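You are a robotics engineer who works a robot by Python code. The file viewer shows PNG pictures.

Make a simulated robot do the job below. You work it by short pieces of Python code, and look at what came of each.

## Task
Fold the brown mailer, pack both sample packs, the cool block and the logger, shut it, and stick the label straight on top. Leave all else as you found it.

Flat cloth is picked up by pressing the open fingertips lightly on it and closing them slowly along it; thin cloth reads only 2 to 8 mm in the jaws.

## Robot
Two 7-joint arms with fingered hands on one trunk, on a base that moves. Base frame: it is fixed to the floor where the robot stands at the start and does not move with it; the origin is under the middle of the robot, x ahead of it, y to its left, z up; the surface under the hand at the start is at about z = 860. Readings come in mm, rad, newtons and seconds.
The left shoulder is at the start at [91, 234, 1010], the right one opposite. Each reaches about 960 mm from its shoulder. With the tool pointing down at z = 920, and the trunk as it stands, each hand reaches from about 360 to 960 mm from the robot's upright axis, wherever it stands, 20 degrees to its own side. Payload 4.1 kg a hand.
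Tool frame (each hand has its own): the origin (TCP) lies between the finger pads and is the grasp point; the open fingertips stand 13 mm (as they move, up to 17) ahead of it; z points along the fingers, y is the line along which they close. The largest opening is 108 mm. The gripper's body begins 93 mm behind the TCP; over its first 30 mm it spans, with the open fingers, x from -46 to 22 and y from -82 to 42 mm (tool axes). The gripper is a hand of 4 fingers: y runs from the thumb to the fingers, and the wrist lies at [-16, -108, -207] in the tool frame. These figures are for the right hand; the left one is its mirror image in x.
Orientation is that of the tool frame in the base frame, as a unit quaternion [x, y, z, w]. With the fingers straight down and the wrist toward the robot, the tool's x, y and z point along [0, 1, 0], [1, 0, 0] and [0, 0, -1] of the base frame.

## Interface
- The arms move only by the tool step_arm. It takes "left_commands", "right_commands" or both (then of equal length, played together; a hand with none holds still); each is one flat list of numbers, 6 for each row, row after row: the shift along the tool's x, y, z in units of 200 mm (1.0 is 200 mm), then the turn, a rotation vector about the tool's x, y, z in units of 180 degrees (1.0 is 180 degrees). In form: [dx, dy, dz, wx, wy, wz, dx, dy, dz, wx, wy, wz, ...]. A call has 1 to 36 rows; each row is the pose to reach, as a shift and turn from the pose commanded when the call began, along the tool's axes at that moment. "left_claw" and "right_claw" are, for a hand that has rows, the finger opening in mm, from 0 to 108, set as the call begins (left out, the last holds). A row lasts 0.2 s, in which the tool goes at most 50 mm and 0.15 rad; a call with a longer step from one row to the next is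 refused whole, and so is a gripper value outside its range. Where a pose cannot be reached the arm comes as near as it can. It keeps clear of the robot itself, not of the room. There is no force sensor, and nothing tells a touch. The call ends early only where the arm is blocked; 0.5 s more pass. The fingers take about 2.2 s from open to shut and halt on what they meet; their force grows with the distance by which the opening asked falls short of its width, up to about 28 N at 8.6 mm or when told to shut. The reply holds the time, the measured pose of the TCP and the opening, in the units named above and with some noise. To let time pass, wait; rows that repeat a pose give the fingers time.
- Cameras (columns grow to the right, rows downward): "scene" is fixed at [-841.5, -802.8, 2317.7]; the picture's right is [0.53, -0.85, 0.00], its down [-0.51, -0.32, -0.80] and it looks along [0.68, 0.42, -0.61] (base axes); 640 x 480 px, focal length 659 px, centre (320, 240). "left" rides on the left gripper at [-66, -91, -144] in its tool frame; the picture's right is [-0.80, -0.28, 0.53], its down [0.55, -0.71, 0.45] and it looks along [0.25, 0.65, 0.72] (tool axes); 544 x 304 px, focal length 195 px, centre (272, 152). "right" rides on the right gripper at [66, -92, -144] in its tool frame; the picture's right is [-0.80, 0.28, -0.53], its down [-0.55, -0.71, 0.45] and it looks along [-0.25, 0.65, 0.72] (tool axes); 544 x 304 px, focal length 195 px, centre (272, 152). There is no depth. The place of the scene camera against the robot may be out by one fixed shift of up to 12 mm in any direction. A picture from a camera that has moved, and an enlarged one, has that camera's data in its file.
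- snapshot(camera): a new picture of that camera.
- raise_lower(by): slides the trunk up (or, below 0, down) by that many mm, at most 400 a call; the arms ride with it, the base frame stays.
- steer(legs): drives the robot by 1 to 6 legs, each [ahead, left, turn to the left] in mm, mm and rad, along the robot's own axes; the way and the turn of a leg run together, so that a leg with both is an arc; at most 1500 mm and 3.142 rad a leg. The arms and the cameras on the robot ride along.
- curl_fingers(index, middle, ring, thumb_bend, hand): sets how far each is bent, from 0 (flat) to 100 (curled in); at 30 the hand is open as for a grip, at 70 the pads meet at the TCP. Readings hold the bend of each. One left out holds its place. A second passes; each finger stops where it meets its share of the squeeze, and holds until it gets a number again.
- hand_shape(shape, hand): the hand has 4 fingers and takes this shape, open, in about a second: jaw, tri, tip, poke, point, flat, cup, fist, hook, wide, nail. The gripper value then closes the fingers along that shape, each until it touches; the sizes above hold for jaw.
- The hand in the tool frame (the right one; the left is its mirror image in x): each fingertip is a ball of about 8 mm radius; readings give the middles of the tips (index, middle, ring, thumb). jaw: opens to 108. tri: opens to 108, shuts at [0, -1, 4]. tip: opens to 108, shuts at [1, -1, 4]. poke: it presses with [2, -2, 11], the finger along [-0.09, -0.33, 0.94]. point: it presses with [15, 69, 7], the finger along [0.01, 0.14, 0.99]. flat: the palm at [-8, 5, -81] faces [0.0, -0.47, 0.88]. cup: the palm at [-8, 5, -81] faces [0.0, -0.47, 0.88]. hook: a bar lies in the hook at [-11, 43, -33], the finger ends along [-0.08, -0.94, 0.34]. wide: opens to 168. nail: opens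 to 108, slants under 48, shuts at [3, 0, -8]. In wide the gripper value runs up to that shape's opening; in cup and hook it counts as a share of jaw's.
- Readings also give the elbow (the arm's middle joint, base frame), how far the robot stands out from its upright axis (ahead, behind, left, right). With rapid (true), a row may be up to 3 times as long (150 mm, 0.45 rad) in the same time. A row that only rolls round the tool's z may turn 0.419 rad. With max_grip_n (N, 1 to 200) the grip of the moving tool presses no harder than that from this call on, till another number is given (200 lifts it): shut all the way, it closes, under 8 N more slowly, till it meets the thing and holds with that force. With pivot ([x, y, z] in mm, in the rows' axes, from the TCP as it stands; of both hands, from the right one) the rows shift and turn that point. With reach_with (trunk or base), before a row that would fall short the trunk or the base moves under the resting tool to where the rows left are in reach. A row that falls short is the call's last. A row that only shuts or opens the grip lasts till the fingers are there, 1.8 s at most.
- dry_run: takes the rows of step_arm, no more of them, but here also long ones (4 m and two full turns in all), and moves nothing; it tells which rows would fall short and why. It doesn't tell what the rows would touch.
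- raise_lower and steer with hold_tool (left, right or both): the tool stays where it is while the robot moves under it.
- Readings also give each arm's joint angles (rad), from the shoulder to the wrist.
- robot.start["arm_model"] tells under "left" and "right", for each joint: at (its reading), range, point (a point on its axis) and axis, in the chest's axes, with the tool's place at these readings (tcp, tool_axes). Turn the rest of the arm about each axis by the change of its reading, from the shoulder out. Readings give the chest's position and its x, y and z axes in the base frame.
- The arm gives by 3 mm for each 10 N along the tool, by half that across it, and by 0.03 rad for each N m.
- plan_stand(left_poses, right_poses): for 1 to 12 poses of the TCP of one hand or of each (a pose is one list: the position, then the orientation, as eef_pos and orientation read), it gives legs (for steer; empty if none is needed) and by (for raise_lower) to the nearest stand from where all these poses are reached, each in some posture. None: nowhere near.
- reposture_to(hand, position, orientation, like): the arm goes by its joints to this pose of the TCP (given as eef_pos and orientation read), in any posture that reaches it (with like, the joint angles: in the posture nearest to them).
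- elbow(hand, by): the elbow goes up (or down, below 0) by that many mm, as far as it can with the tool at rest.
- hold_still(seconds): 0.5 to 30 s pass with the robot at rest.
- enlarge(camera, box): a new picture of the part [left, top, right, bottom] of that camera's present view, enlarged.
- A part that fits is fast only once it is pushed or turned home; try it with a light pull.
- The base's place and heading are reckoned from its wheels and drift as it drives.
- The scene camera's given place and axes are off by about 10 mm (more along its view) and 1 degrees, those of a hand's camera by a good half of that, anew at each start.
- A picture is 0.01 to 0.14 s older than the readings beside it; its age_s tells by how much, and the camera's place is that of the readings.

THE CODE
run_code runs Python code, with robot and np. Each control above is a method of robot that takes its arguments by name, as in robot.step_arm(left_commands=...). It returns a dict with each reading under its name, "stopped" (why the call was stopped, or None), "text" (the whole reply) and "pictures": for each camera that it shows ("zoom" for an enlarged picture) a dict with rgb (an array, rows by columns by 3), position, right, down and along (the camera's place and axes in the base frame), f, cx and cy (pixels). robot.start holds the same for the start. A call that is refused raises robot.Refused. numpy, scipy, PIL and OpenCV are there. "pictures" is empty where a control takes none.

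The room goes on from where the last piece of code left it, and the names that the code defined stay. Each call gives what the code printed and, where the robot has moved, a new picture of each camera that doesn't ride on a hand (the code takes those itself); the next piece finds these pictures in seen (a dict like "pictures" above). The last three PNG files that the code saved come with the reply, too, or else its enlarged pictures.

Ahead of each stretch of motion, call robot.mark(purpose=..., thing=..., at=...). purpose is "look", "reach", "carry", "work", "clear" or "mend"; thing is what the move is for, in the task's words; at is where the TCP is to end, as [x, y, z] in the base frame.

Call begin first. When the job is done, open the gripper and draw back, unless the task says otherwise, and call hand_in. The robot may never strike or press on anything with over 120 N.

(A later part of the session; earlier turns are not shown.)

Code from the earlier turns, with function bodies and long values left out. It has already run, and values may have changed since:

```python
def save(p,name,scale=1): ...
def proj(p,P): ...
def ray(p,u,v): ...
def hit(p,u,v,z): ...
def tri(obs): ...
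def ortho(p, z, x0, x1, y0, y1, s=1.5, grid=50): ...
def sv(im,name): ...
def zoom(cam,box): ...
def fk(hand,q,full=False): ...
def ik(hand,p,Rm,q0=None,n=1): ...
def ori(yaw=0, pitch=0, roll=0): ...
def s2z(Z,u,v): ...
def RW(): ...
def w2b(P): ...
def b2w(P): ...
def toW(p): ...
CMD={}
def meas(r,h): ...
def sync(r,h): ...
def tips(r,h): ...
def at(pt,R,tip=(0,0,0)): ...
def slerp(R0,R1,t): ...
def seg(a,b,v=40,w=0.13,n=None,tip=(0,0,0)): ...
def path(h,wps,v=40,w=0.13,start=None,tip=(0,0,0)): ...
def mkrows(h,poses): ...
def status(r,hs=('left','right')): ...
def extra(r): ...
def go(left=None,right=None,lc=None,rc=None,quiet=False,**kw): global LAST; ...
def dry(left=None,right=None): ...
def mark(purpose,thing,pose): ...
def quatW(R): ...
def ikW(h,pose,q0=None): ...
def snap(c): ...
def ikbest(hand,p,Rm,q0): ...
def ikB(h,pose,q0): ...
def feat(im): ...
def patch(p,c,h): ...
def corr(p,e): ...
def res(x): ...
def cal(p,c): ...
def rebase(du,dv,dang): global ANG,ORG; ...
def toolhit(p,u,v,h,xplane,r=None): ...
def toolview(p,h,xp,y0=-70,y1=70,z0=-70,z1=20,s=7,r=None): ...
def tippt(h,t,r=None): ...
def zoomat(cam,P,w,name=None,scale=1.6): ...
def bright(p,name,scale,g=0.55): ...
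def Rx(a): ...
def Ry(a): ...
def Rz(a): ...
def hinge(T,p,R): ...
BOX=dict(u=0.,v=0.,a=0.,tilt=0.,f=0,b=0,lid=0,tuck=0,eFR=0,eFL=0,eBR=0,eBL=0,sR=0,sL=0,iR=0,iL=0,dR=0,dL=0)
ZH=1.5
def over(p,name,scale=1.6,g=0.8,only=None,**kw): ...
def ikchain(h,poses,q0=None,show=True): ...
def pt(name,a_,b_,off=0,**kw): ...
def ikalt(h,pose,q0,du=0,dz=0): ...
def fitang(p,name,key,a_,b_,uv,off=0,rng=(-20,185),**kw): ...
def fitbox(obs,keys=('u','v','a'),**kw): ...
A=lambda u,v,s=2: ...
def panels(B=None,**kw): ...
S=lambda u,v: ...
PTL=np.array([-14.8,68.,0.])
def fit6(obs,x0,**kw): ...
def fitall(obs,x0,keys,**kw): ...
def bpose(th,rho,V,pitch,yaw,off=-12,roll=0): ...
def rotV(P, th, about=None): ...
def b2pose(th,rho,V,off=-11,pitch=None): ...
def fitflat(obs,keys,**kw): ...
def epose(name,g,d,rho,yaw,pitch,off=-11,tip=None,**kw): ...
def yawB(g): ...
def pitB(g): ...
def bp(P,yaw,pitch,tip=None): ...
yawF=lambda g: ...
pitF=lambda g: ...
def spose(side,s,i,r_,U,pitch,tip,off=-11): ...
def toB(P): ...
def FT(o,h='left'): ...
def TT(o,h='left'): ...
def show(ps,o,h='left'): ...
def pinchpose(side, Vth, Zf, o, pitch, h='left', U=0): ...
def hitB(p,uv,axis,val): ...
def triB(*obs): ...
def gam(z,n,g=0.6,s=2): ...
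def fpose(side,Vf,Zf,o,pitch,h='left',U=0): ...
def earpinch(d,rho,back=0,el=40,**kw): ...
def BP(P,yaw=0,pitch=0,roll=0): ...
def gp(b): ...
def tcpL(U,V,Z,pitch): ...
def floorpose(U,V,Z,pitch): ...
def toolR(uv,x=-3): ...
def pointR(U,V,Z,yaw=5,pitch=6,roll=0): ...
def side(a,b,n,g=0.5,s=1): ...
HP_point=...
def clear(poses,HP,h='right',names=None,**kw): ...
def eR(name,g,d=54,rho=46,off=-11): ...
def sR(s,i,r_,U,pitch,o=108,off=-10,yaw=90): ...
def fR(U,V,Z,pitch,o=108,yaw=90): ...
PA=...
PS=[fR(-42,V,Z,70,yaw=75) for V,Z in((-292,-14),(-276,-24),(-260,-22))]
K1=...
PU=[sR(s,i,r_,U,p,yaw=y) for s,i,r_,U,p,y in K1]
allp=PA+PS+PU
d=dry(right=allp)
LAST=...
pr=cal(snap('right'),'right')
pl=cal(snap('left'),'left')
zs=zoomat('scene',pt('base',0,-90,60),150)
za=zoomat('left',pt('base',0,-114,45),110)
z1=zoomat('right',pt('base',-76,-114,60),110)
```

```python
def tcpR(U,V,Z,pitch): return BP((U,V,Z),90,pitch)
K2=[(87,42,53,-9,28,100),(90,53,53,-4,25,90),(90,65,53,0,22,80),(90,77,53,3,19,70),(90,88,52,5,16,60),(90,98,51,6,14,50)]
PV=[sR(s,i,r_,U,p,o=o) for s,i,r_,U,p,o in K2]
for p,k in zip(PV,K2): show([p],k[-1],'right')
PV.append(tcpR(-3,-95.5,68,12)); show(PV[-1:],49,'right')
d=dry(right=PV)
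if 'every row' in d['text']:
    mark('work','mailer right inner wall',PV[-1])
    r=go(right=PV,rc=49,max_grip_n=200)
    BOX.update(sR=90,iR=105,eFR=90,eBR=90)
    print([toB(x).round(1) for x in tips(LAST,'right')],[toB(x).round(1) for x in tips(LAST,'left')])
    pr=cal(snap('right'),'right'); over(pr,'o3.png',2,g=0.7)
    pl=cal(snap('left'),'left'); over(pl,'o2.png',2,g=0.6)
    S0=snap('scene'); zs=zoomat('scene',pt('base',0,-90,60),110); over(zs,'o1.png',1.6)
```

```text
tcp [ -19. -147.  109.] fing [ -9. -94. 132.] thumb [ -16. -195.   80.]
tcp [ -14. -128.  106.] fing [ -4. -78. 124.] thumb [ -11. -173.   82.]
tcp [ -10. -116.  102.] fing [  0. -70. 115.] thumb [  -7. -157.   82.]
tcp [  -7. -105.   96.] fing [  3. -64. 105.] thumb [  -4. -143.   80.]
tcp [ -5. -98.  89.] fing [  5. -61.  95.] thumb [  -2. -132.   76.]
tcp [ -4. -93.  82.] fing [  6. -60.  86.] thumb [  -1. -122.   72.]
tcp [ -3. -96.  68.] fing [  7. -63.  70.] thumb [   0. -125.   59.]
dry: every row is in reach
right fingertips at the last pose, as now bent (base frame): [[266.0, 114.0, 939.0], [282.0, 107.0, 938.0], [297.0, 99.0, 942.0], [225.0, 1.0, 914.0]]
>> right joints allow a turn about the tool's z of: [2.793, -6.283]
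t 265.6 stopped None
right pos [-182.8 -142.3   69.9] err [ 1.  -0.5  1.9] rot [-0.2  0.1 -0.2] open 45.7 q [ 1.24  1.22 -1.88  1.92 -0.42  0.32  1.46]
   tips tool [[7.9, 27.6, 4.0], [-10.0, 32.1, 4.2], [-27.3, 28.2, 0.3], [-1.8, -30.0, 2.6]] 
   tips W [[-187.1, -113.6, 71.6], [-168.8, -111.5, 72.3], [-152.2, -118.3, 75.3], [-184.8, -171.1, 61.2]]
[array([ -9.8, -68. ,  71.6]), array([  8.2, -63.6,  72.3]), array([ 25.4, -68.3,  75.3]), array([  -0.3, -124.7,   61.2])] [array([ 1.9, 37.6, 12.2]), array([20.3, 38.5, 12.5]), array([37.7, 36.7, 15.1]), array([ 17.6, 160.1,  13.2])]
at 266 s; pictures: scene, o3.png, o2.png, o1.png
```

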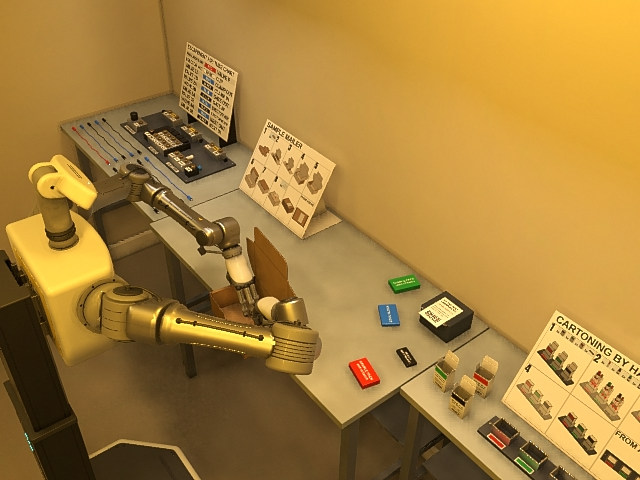

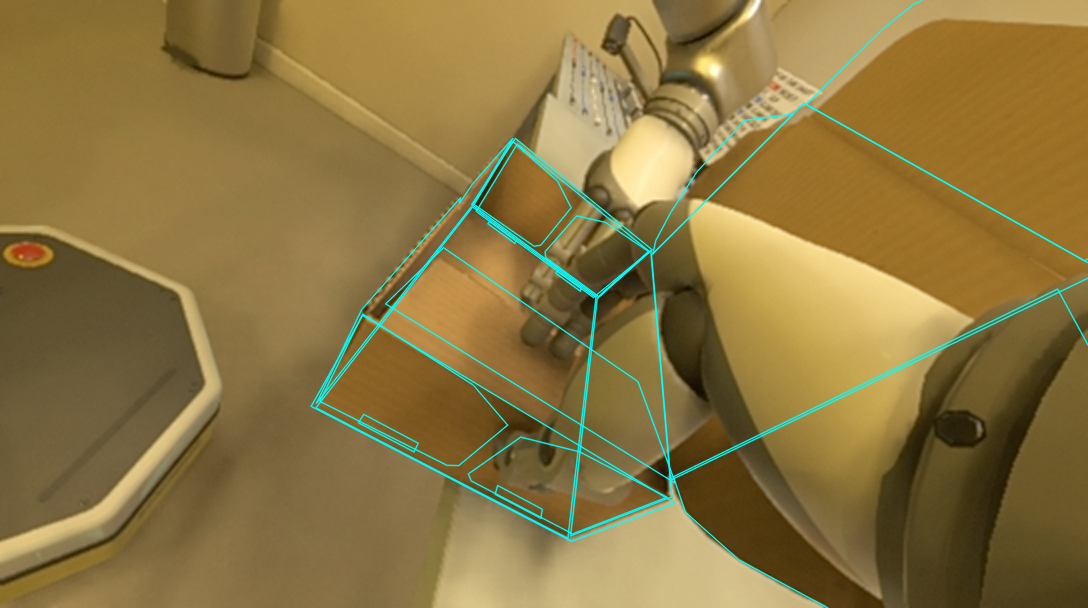

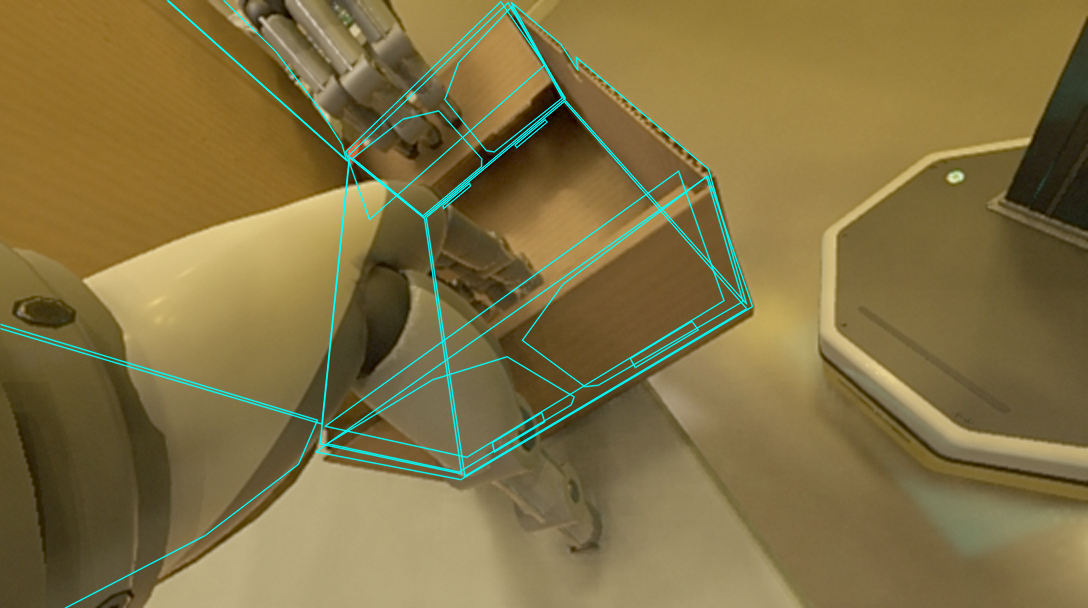

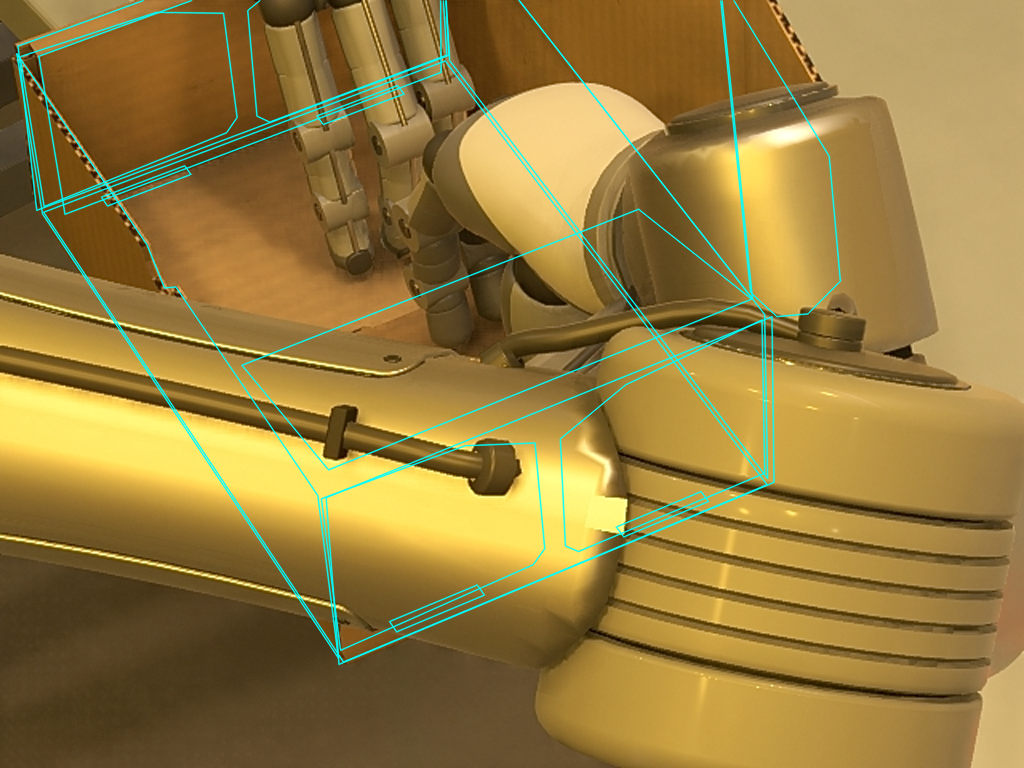

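```python
PV=[tcpR(-3,V,Z,12) for V,Z in((-95.5,62),(-95.5,56),(-95.7,50))]
mark('work','mailer right inner wall',PV[-1])
r=go(right=PV)
print([toB(x).round(1) for x in tips(LAST,'right')],[toB(x).round(1) for x in tips(LAST,'left')])
za=zoomat('left',pt('base',0,-100,45),150); over(za,'zb.png',2,g=0.5,iR=128)
z1=zoomat('right',pt('base',-66,-100,66),130); gam(z1,'z1.png',0.6)
```

```text
>> right joints allow a turn about the tool's z of: [2.793, -4.887]
t 266.8 stopped None
right pos [-184.  -141.3   52. ] err [-0.2  0.7  2. ] rot [-0.1 -0.1 -0.1] open 50.0 q [ 1.19  1.2  -1.85  1.89 -0.41  0.31  1.42]
   tips tool [[6.9, 31.3, 4.1], [-10.4, 33.0, 4.1], [-27.3, 28.2, 0.3], [-3.7, -31.7, 2.7]] 
   tips W [[-186.9, -109.2, 54.5], [-169.5, -109.8, 54.8], [-153.4, -117.3, 57.6], [-184.2, -172.0, 42.8]]
[array([-10.1, -63.6,  54.5]), array([  7.2, -61.9,  54.8]), array([ 24.1, -67.4,  57.6]), array([   0.4, -125.5,   42.8])] [array([ 1.5, 37.8, 11.2]), array([19.7, 37.6, 10.9]), array([37.4, 36.9, 14. ]), array([ 17.1, 160.4,  12.5])]
at 267 s; pictures: scene, zb.png, z1.png
```

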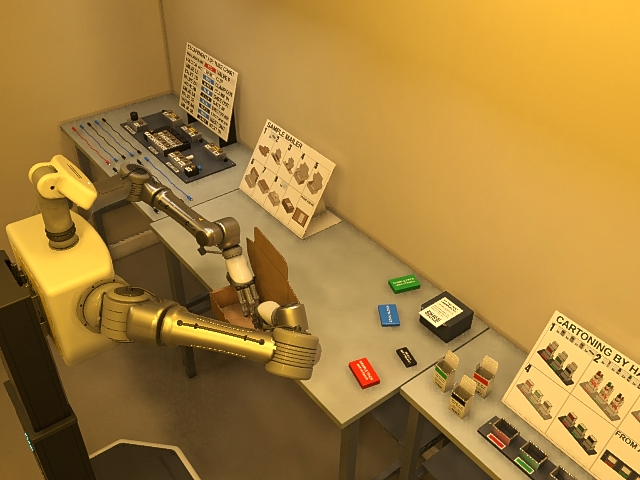

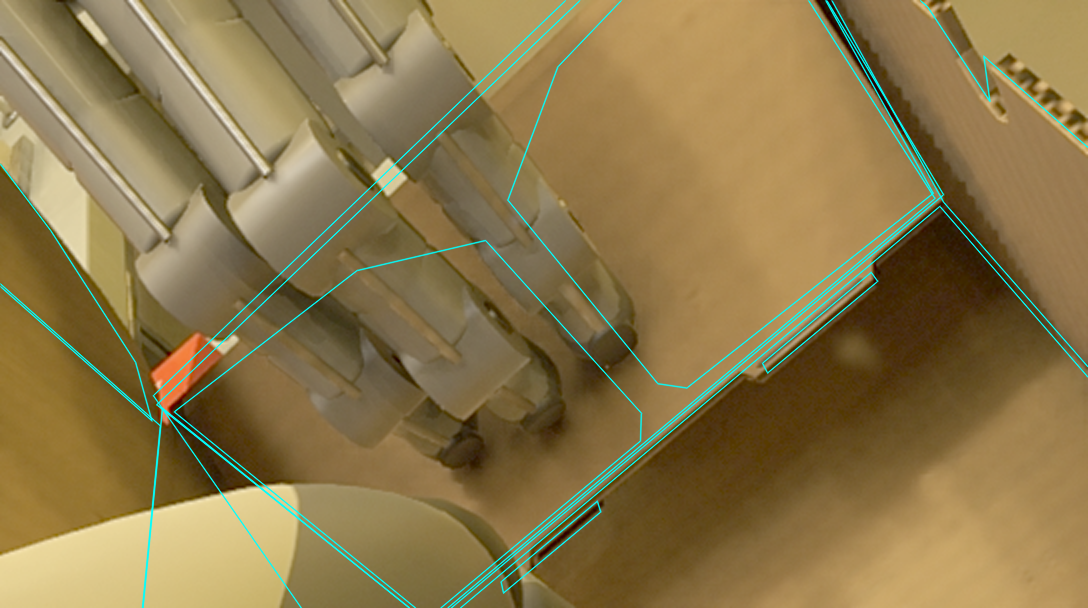

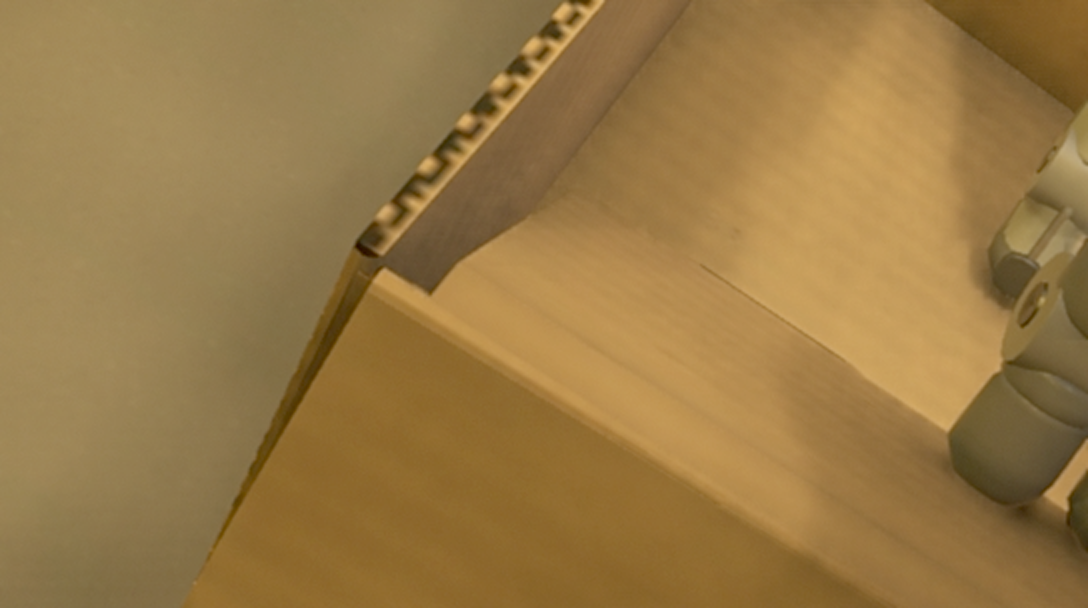

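```python
PV=[tcpR(-3,V,Z,12) for V,Z in((-96,44),(-96.5,39),(-97,35))]
mark('work','mailer right inner wall',tcpR(-3,-111,26,0))
r=go(right=PV)
print([toB(x).round(1) for x in tips(LAST,'right')])
e=meas(r,'right')[0]-CMD['right'][0]
if e[2]<4.5:
    PV=[tcpR(-3,V,Z,p) for V,Z,p in((-97,33,10),(-100.5,30.5,7),(-104.5,28.5,4),(-108.5,27,2),(-111.5,26,0),(-112,25,0),(-112,25,0))]
    r=go(right=PV,rc=0,max_grip_n=20)
    print([toB(x).round(1) for x in tips(LAST,'right')],[toB(x).round(1) for x in tips(LAST,'left')])
za=zoomat('left',pt('base',0,-105,35),150); gam(za,'za.png',0.5)
z1=zoomat('right',pt('base',-66,-110,66),130); gam(z1,'z1.png',0.6)
```

```text
>> right joints allow a turn about the tool's z of: [2.793, -4.887]
t 267.9 stopped None
right pos [-184.7 -142.9   36.5] err [-0.7  0.3  1.5] rot [-0.1  0.1  0.1] open 48.0 q [ 1.15  1.18 -1.84  1.87 -0.41  0.31  1.4 ]
   tips tool [[7.5, 31.5, 4.6], [-9.8, 32.3, 3.9], [-27.3, 28.2, 0.3], [-2.7, -32.6, 2.1]] 
   tips W [[-188.2, -110.5, 38.5], [-170.9, -112.0, 39.3], [-154.2, -118.9, 42.0], [-186.0, -174.5, 27.7]]
[array([-11.3, -65. ,  38.5]), array([  6. , -64.3,  39.3]), array([ 23.6, -69.1,  42. ]), array([  -1. , -128.2,   27.7])]
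>> right joints allow a turn about the tool's z of: [2.618, -5.061]
t 269.8 stopped None
right pos [-185.8 -156.    27. ] err [0.1 2.2 2. ] rot [ 0.2  0.3 -0.2] open 29.4 q [ 1.43  1.1  -2.15  1.87 -0.5   0.23  1.61]
   tips tool [[8.2, 22.0, 4.1], [-9.9, 23.6, 4.0], [-27.1, 23.0, -0.5], [0.2, -16.7, 0.7]] 
   tips W [[-191.1, -133.1, 23.0], [-172.9, -133.8, 23.0], [-155.9, -136.6, 27.4], [-188.1, -172.5, 26.3]]
[array([-11.3, -87.8,  23. ]), array([  6.8, -86.2,  23. ]), array([ 24. , -86.9,  27.4]), array([  -3.4, -126.5,   26.3])] [array([ 2.6, 38. , 10.9]), array([21.2, 37.1, 10.8]), array([38.5, 37.2, 13.8]), array([ 18.2, 160.6,  11.9])]
at 270 s; pictures: scene, za.png, z1.png
```

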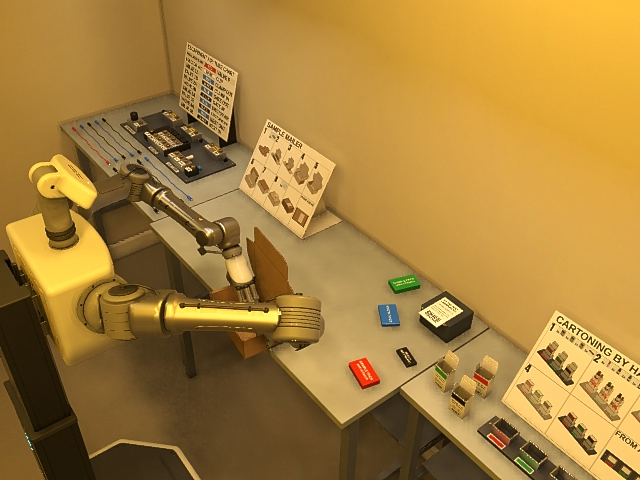

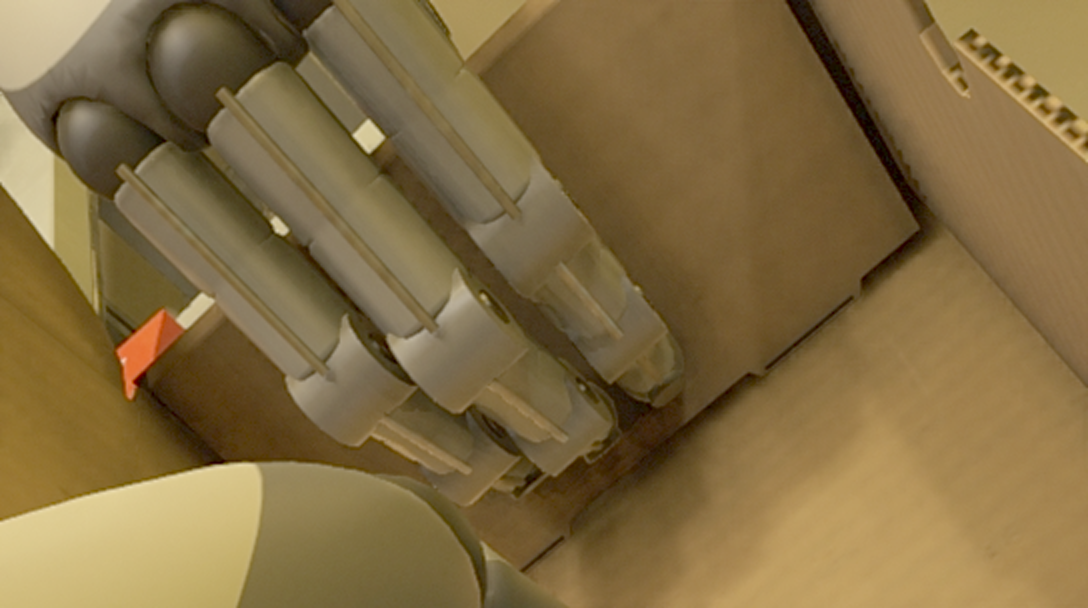

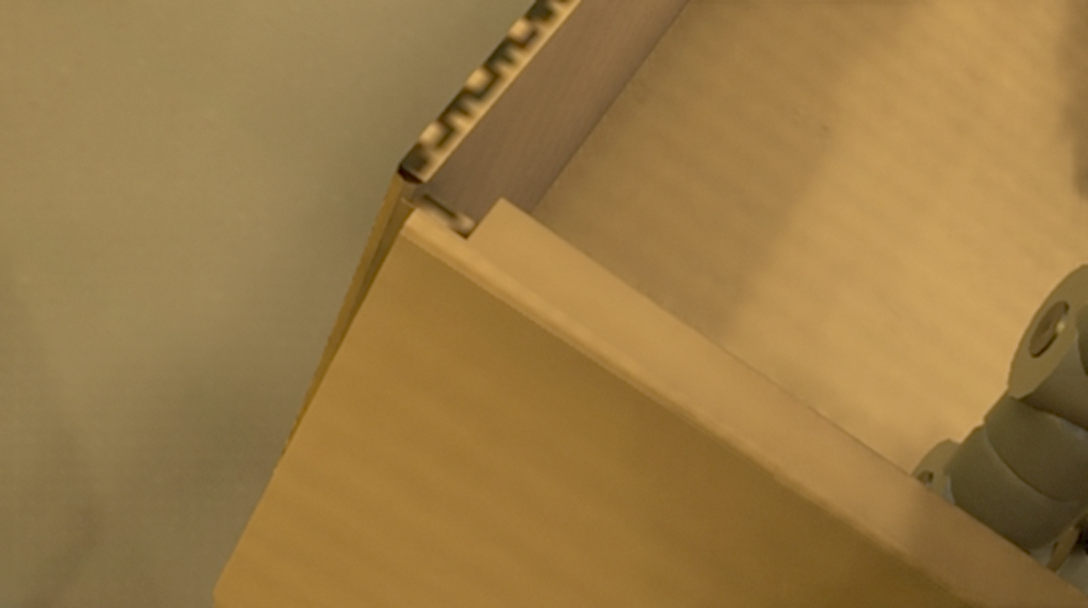

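```python
PV=[tcpR(-3,-112,24,0),tcpR(-3,-112,22,0),tcpR(-3,-112,21,0)]
mark('work','mailer right inner wall',PV[-1])
r=go(right=PV,rc=0,max_grip_n=200)
print([toB(x).round(1) for x in tips(LAST,'right')],[toB(x).round(1) for x in tips(LAST,'left')])
za=zoomat('left',pt('base',0,-105,35),150); gam(za,'za.png',0.5)
z1=zoomat('right',pt('base',-66,-110,66),130); gam(z1,'z1.png',0.6)
```

```text
>> right joints allow a turn about the tool's z of: [2.618, -5.061]
t 270.9 stopped None
right pos [-185.6 -156.    26.5] err [0.2 2.1 5.5] rot [ 0.4  0.3 -0.2] open 26.9 q [ 1.43  1.1  -2.14  1.87 -0.5   0.23  1.6 ]
   tips tool [[8.3, 20.9, 4.1], [-8.9, 22.5, 3.7], [-26.7, 21.4, 0.9], [0.2, -15.2, 1.0]] 
   tips W [[-191.2, -134.2, 22.6], [-174.0, -134.8, 22.9], [-156.4, -138.2, 25.6], [-187.8, -171.1, 25.4]]
[array([-11.3, -88.9,  22.6]), array([  5.9, -87.3,  22.9]), array([ 23.7, -88.5,  25.6]), array([  -3.3, -125. ,   25.4])] [array([ 2.5, 37.5, 11.1]), array([20. , 37.6, 10.1]), array([38.3, 36.6, 14. ]), array([ 18. , 160.1,  12.1])]
at 272 s; pictures: scene, za.png, z1.png
```

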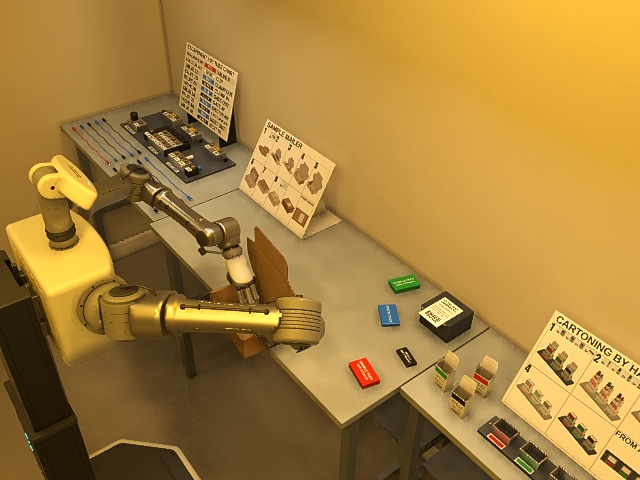

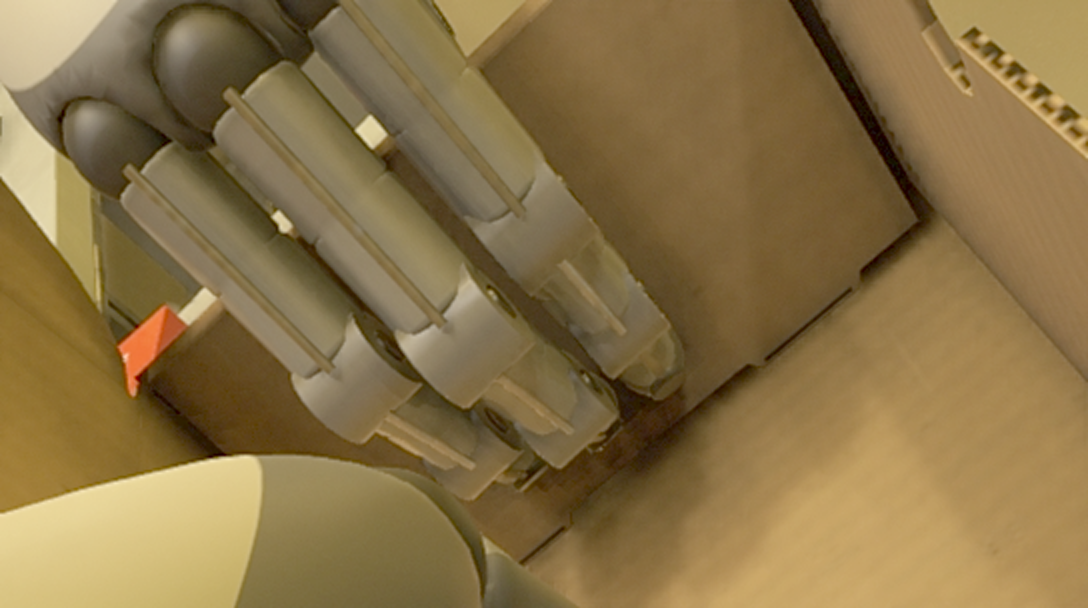

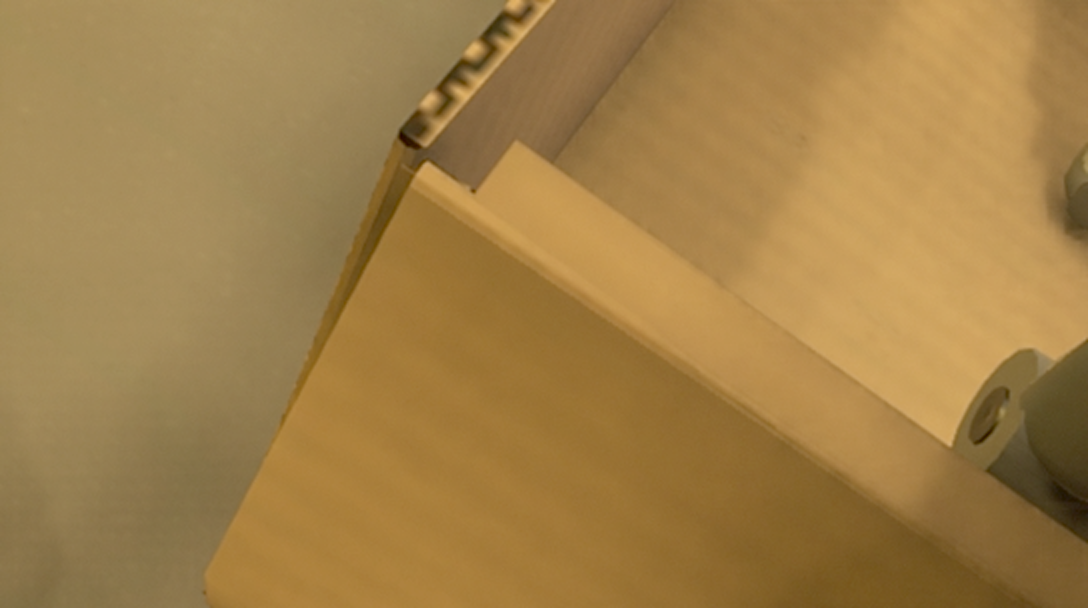

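```python
zb=zoomat('left',pt('base',-50,-95,3),60); gam(zb,'zb.png',0.5)
print('tab corners on floor',hitB(za,A(858,287),2,2.5).round(1),hitB(za,A(765,366),2,2.5).round(1),hitB(za,A(568,524),2,2.5).round(1))
pl=cal(snap('left'),'left'); over(pl,'o2.png',2,g=0.6,iR=165)
pr=cal(snap('right'),'right'); over(pr,'o3.png',2,g=0.7,iR=165)
print(LAST['text'])
```

```text
tab corners on floor [-54.5 -91.5   2.5] [-29.2 -90.7   2.5] [ 27.1 -92.    2.5]
time: 270.9
left_eef_pos: [346.5, 224.0, 874.6]
left_orientation: [0.972, -0.234, 0.005, 0.004]
left_gripper_width: 104.9
left_shape: jaw
left_bend: [30.0, 30.0, 30.0, 31.0]
left_fingertips: [[-8.5, 61.9, 3.7], [9.0, 61.7, 4.9], [27.4, 62.7, 1.3], [6.7, -60.7, 2.2]]
left_joint angles: [1.038, 0.817, -1.342, 1.946, 1.461, -0.787, -0.471]
left_elbow: [356.5, 647.1, 1169.4]
right_eef_pos: [239.2, 43.8, 886.5]
right_orientation: [0.234, 0.972, 0.004, -0.002]
right_gripper_width: 26.9
right_shape: jaw
right_bend: [60.0, 60.0, 61.0, 61.0]
right_fingertips: [[8.3, 20.9, 4.1], [-8.9, 22.5, 3.7], [-26.7, 21.4, 0.9], [0.2, -15.2, 1.0]]
right_joint angles: [1.426, 1.101, -2.145, 1.871, -0.503, 0.232, 1.604]
right_elbow: [6.1, -224.8, 1313.5]
right joints allow a turn about the tool's z of: [2.618, -5.061]
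trunk travel left (down, up): [-780.0, 160.0]
robot x, y, heading: [-167.8, 373.3, -0.361]
stands out: [604.0, 289.0, 510.0, 582.0]
chest position: [-162.6, 373.1, 1273.8]
chest axes: [[0.9354, -0.3537, -0.0019], [0.3537, 0.9354, -0.0003], [0.0019, -0.0004, 1.0]]
at 272 s; pictures: zb.png, o2.png, o3.png
```

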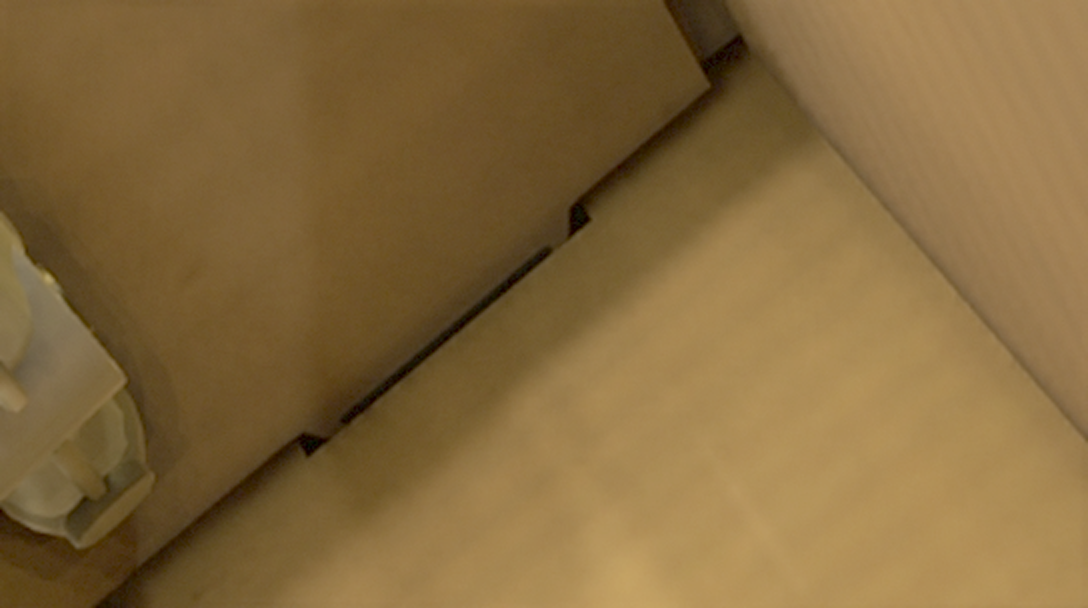

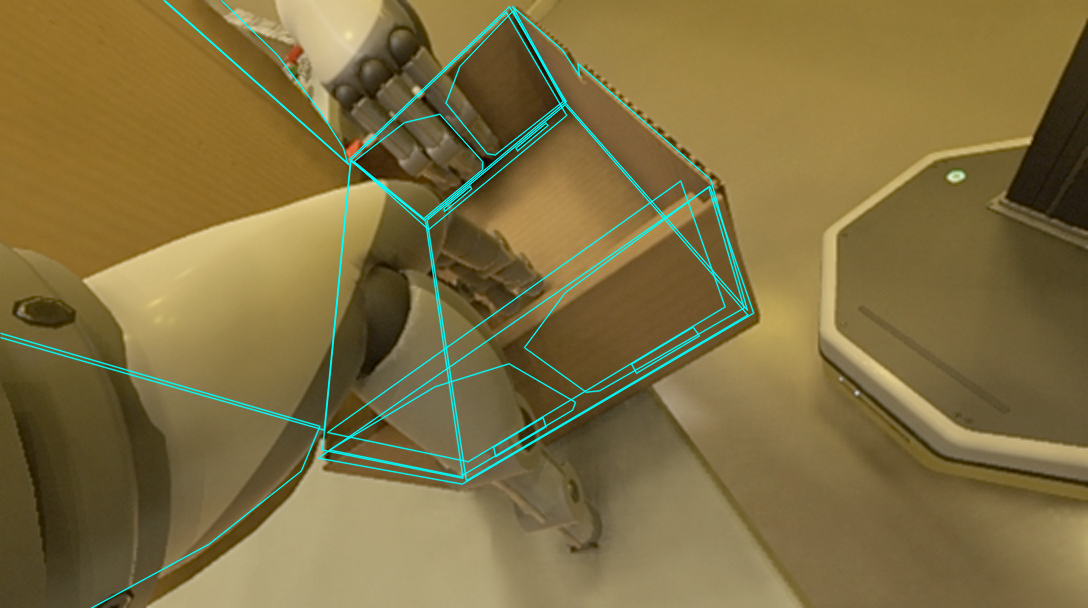

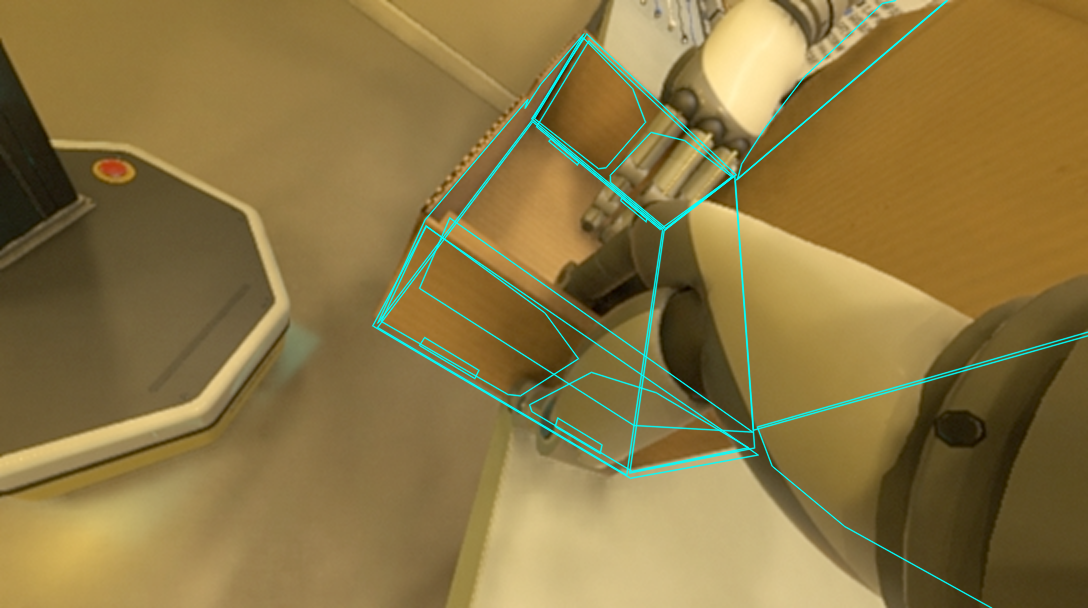

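```python
zr=zoomat('right',pt('base',-76,-117,35),130); over(zr,'z1.png',2,g=0.6,iR=170)
zl=zoomat('left',pt('base',-76,117,35),150); over(zl,'z2.png',2,g=0.6)
zf=zoomat('left',pt('base',-20,-100,35),130); over(zf,'z3.png',2,g=0.5,iR=170)
print(toB(pl['position']),toB(pr['position']))
```

```text
[-51.64501807 193.45084401 159.52172026] [ -65.85909608 -202.54630324  173.21482652]
at 272 s; pictures: z1.png, z2.png, z3.png
```

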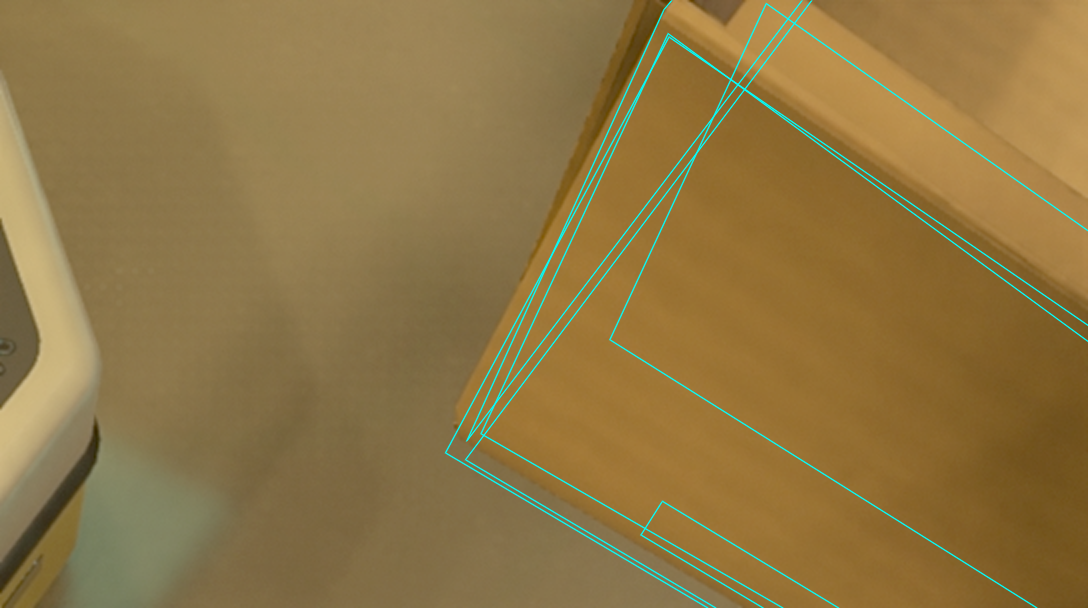

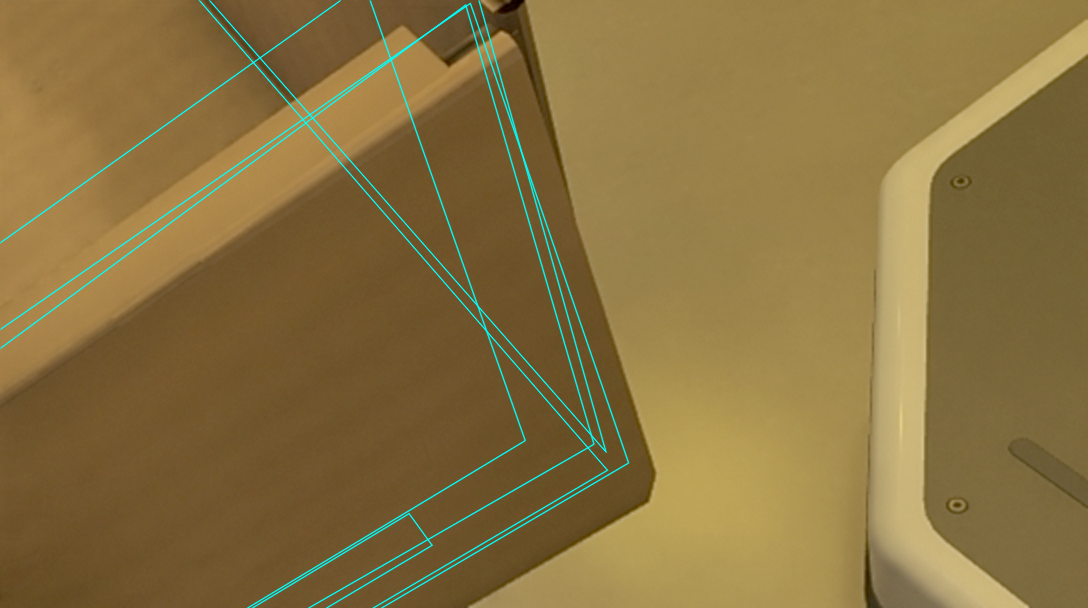

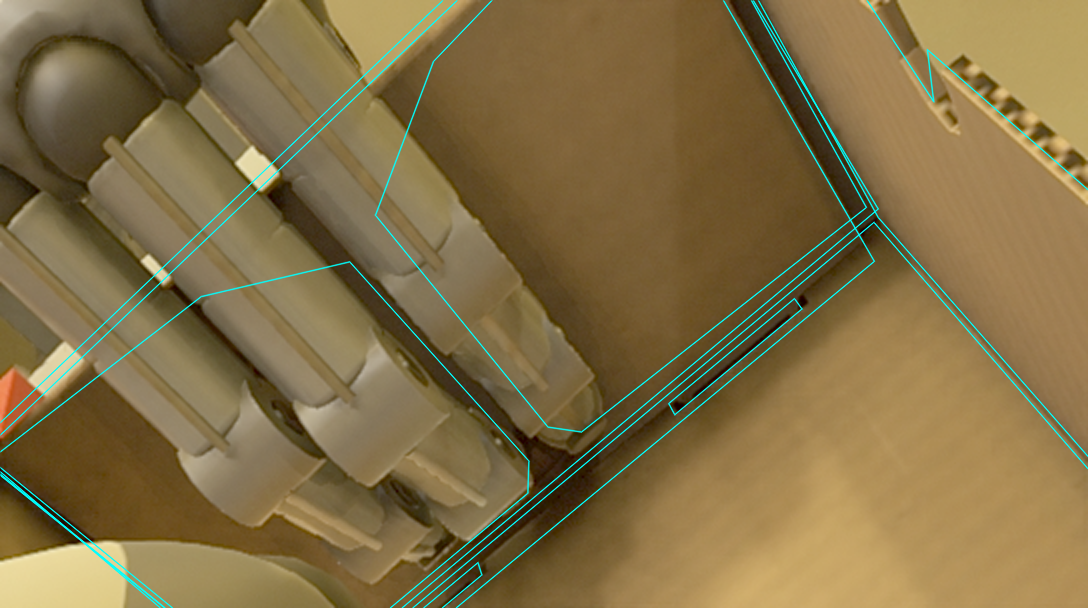

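```python
print(hitB(zf,A(806,302),2,2.5).round(1),hitB(zf,A(678,414),2,2.5).round(1),hitB(zb,A(590,218),2,2.5).round(1),hitB(zb,A(308,457),2,2.5).round(1))
print(proj(zf,pt('base',-56,-108.5))*2,proj(zf,pt('base',-56,-91))*2, ZH)
obs=[(zb,'base',-56,-108.5,A(590,218)),(zb,'base',-25,-108.5,A(308,457)),(zl,'base',-78,119,A(652,490)),(zr,'base',-78,-119,A(458,425)),(zl,'sL',-78,192,A(515,38)),(zf,'f',-151,-11.5,A(962,62))]
d=fitbox(obs,keys=('u','v','a','f'))
```

```text
[ -57.3 -107.5    2.5] [ -25.8 -105.8    2.5] [ -57.6 -107.     2.5] [ -26.  -106.3    2.5]
[801.5944717  308.58422362] [829.09770238 346.7672735 ] 1.5
{'u': np.float64(-168.5), 'v': np.float64(-42.0), 'a': np.float64(-7.6), 'f': np.float64(82.8)} res [1.6 1.1 2.8 1.1 0.9 9.9]
at 272 s; pictures: none, as the robot has not moved
```

```python
r=robot.snapshot(camera='right'); print(r['text'])
```

```text
taken
at 272 s; pictures: none, as the robot has not moved
```

```python
r=robot.dry_run(right_commands=[0]*6); print(r['text']); print(r.keys())
BOX.update(u=-168.5,v=-42.3,a=-7.6,iR=176)
import re
X=np.array(eval(re.search(r'\(base frame\): (.*)',r['text']).group(1))); print([toB(b2w(x)).round(1) for x in X])
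```

```text
every row is in reach
right fingertips at the last pose, as now bent (base frame): [[236.0, 56.0, 880.0], [253.0, 49.0, 880.0], [269.0, 43.0, 883.0], [233.0, 35.0, 882.0]]
dict_keys(['stopped', 'text', 'every row is in reach', 'right fingertips at the last pose, as now bent (base frame)', 'pictures'])
[array([ -10.4, -105.6,   20. ]), array([   7.9, -104. ,   20. ]), array([  24.9, -102. ,   23. ]), array([  -3.4, -125.6,   22. ])]
at 272 s; pictures: scene
```

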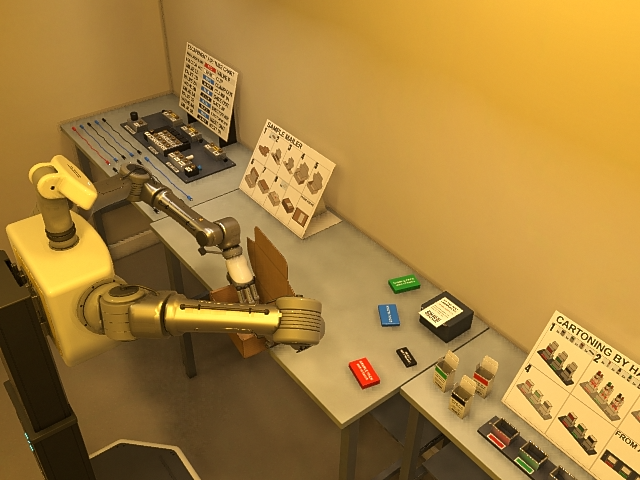

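```python
cr=CMD['right']; cl=CMD['left']
print(toB(cr[0]),toB(cl[0]),PTL)
B0=dict(BOX); B1=dict(BOX); B1.update(u=-5,v=-10,a=0)
def withbox(B,f):
    old=dict(BOX); BOX.update(B)
    try: return f()
    finally: BOX.update(old)
def pointL(U,V,Z,yaw=5,pitch=3,roll=0): return at(pt('base',U,V,Z-ZH),ori(BOX['a']+yaw,pitch,roll),PTL)
T0=panels()['base'][0]
relR=(toB(cr[0]+[0,0,2.5]),T0[:3,:3].T@cr[1])
def Bt(t): 
    B=dict(B0); B.update({k:B0[k]+(B1[k]-B0[k])*t for k in 'uva'}); return B
def carry(t):
    T=panels(Bt(t))['base'][0]; return (T[:3,:3]@relR[0]+T[:3,3],T[:3,:3]@relR[1])
ts=[0,0,0,0,0.03,0.1,0.21,0.34,0.48,0.62,0.75,0.86,0.94,0.985,1,1,1]
PRc=[carry(t) for t in ts]
# left hand in the moving box's frame: (U,V,Z of TCP, yaw, pitch)
KL=[(10,96,14,-90,-2),(9,96,40,-90,-1),(6,96,75,-90,0),(2,95,103,-88,0),(-6,90,116,-82,0),(-16,80,120,-75,0),(-28,66,121,-67,0),(-42,48,121,-59,0),(-56,28,121,-51,0),(-70,6,121,-43,0),(-83,-16,120,-35,0),(-94,-38,119,-27,0),(-103,-58,118,-19,1),(-110,-76,116,-11,1),(-114,-89,114,-4,2),(-116,-96,112,2,3)]
PLc=[withbox(Bt(t),lambda:BP(k[:3],k[3],k[4])) for t,k in zip(ts,KL)]
PLc.append(withbox(B1,lambda:pointL(-47,-108,112,5,3)))
print(withbox(B1,lambda:toB(PLc[-1][0])))
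print([round(np.linalg.norm(b[0]-a[0])) for a,b in zip([cl]+PLc,PLc)])
ikchain('left',PLc[::3]+[withbox(B1,lambda:pointL(-46,-108,55,5,3))]); ikchain('right',PRc[::4])
d=dry(left=PLc,right=PRc)
```

```text
[  -1.91137352 -117.13487548   21.        ] [ 8.47419776 98.01412404  5.17830932] [-14.8  68.    0. ]
[-115.93830745  -99.17478679  108.44115498]
[9, 26, 35, 28, 14, 8, 10, 14, 17, 19, 20, 21, 19, 17, 13, 8, 5]
   [-146.   52.   14.] e0 margin 0.60 j4 [ 1.06  0.79 -1.36  1.92  1.47 -0.82 -0.46]
   [-154.   52.  103.] e0 margin 0.45 j4 [ 1.15  0.89 -1.27  2.07  1.54 -0.86 -0.34]
   [-155.   33.  121.] e0 margin 0.32 j4 [ 0.98  0.83 -1.12  2.19  1.08 -1.03  0.26]
   [-137.  -13.  121.] e0 margin 0.35 j4 [ 0.93  0.62 -1.11  2.16  0.67 -1.31  0.82]
   [-118.  -69.  118.] e0 margin 0.38 j6 [ 0.96  0.36 -1.15  2.    0.42 -1.62  1.24]
   [-121. -106.  112.] e0 margin 0.34 j6 [ 1.34  0.31 -1.53  1.91  0.63 -1.67  1.97]
   [-120. -109.   51.] e0 margin 0.38 j6 [ 1.27  0.25 -1.61  1.8   0.55 -1.62  2.02]
   [-186. -158.   23.] e0 margin 0.42 j3 [ 1.41  1.1  -2.14  1.85 -0.5   0.24  1.59]
   [-181. -157.   23.] e0 margin 0.43 j3 [ 1.41  1.09 -2.13  1.84 -0.49  0.26  1.59]
   [-100. -144.   23.] e0 margin 0.51 j3 [ 1.4   0.95 -2.05  1.54 -0.39  0.47  1.51]
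   [ -18. -129.   23.] e0 margin 0.55 j3 [ 1.39  0.77 -2.02  1.16 -0.29  0.72  1.41]
   [  -7. -127.   23.] e0 margin 0.55 j3 [ 1.39  0.74 -2.02  1.1  -0.28  0.76  1.4 ]
dry: every row is in reach
left fingertips at the last pose, as now bent (base frame): [[374.0, 42.0, 970.0], [377.0, 61.0, 970.0], [383.0, 77.0, 973.0], [259.0, 89.0, 966.0]]
right fingertips at the last pose, as now bent (base frame): [[413.0, 25.0, 882.0], [431.0, 20.0, 882.0], [447.0, 16.0, 885.0], [413.0, 4.0, 884.0]]
at 272 s; pictures: scene
```

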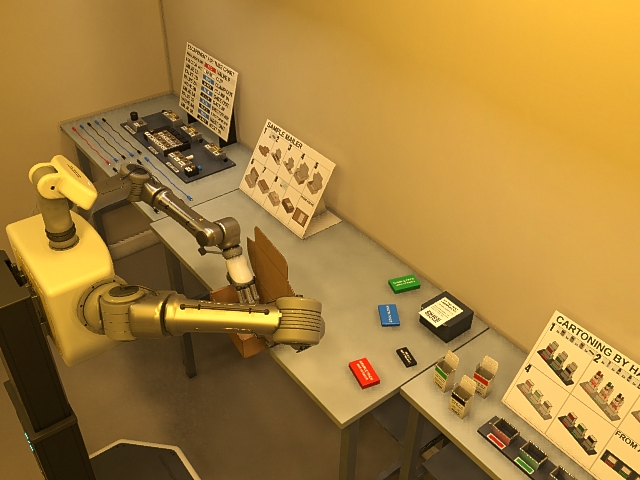

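```python
KL=[(10,96,14,-90,-2),(9,96,40,-90,-1),(6,96,75,-90,0),(1,95,103,-88,0),(-8,90,116,-82,0),(-20,81,120,-75,0),(-33,68,121,-67,0),(-48,51,121,-59,0),(-63,32,121,-51,0),(-78,10,121,-43,0),(-91,-12,120,-35,0),(-102,-34,119,-27,0),(-110,-55,118,-19,1),(-115,-74,116,-11,1),(-118,-88,114,-4,2),(-118,-96,112,2,3)]
PLc=[withbox(Bt(t),lambda:BP(k[:3],k[3],k[4])) for t,k in zip(ts,KL)]
PLc.append(withbox(B1,lambda:pointL(-49,-108,112,5,3)))
mark('carry','brown mailer (slide it fully onto the table)',PRc[-1])
r=go(left=PLc,right=PRc)
BOX.update(u=B1['u'],v=B1['v'],a=B1['a'],f=88,lid=1)
r=robot.hand_shape(shape='point',hand='left'); LAST=r; extra(r); status(r)
pl=cal(snap('left'),'left'); over(pl,'o2.png',2,g=0.6)
pr=cal(snap('right'),'right'); over(pr,'o3.png',2,g=0.7)
S0=snap('scene'); zs=zoomat('scene',pt('base',0,0,60),150); over(zs,'o1.png',1.6)
```

```text
Traceback (most recent call last):
  File "code162", line 5, in <module>
    r=go(left=PLc,right=PRc)
  File "code12", line 48, in go
    r=robot.step_arm(**a); LAST=r
Refused: row 7 steps farther than a row can; nothing moved
at 272 s; pictures: scene
```

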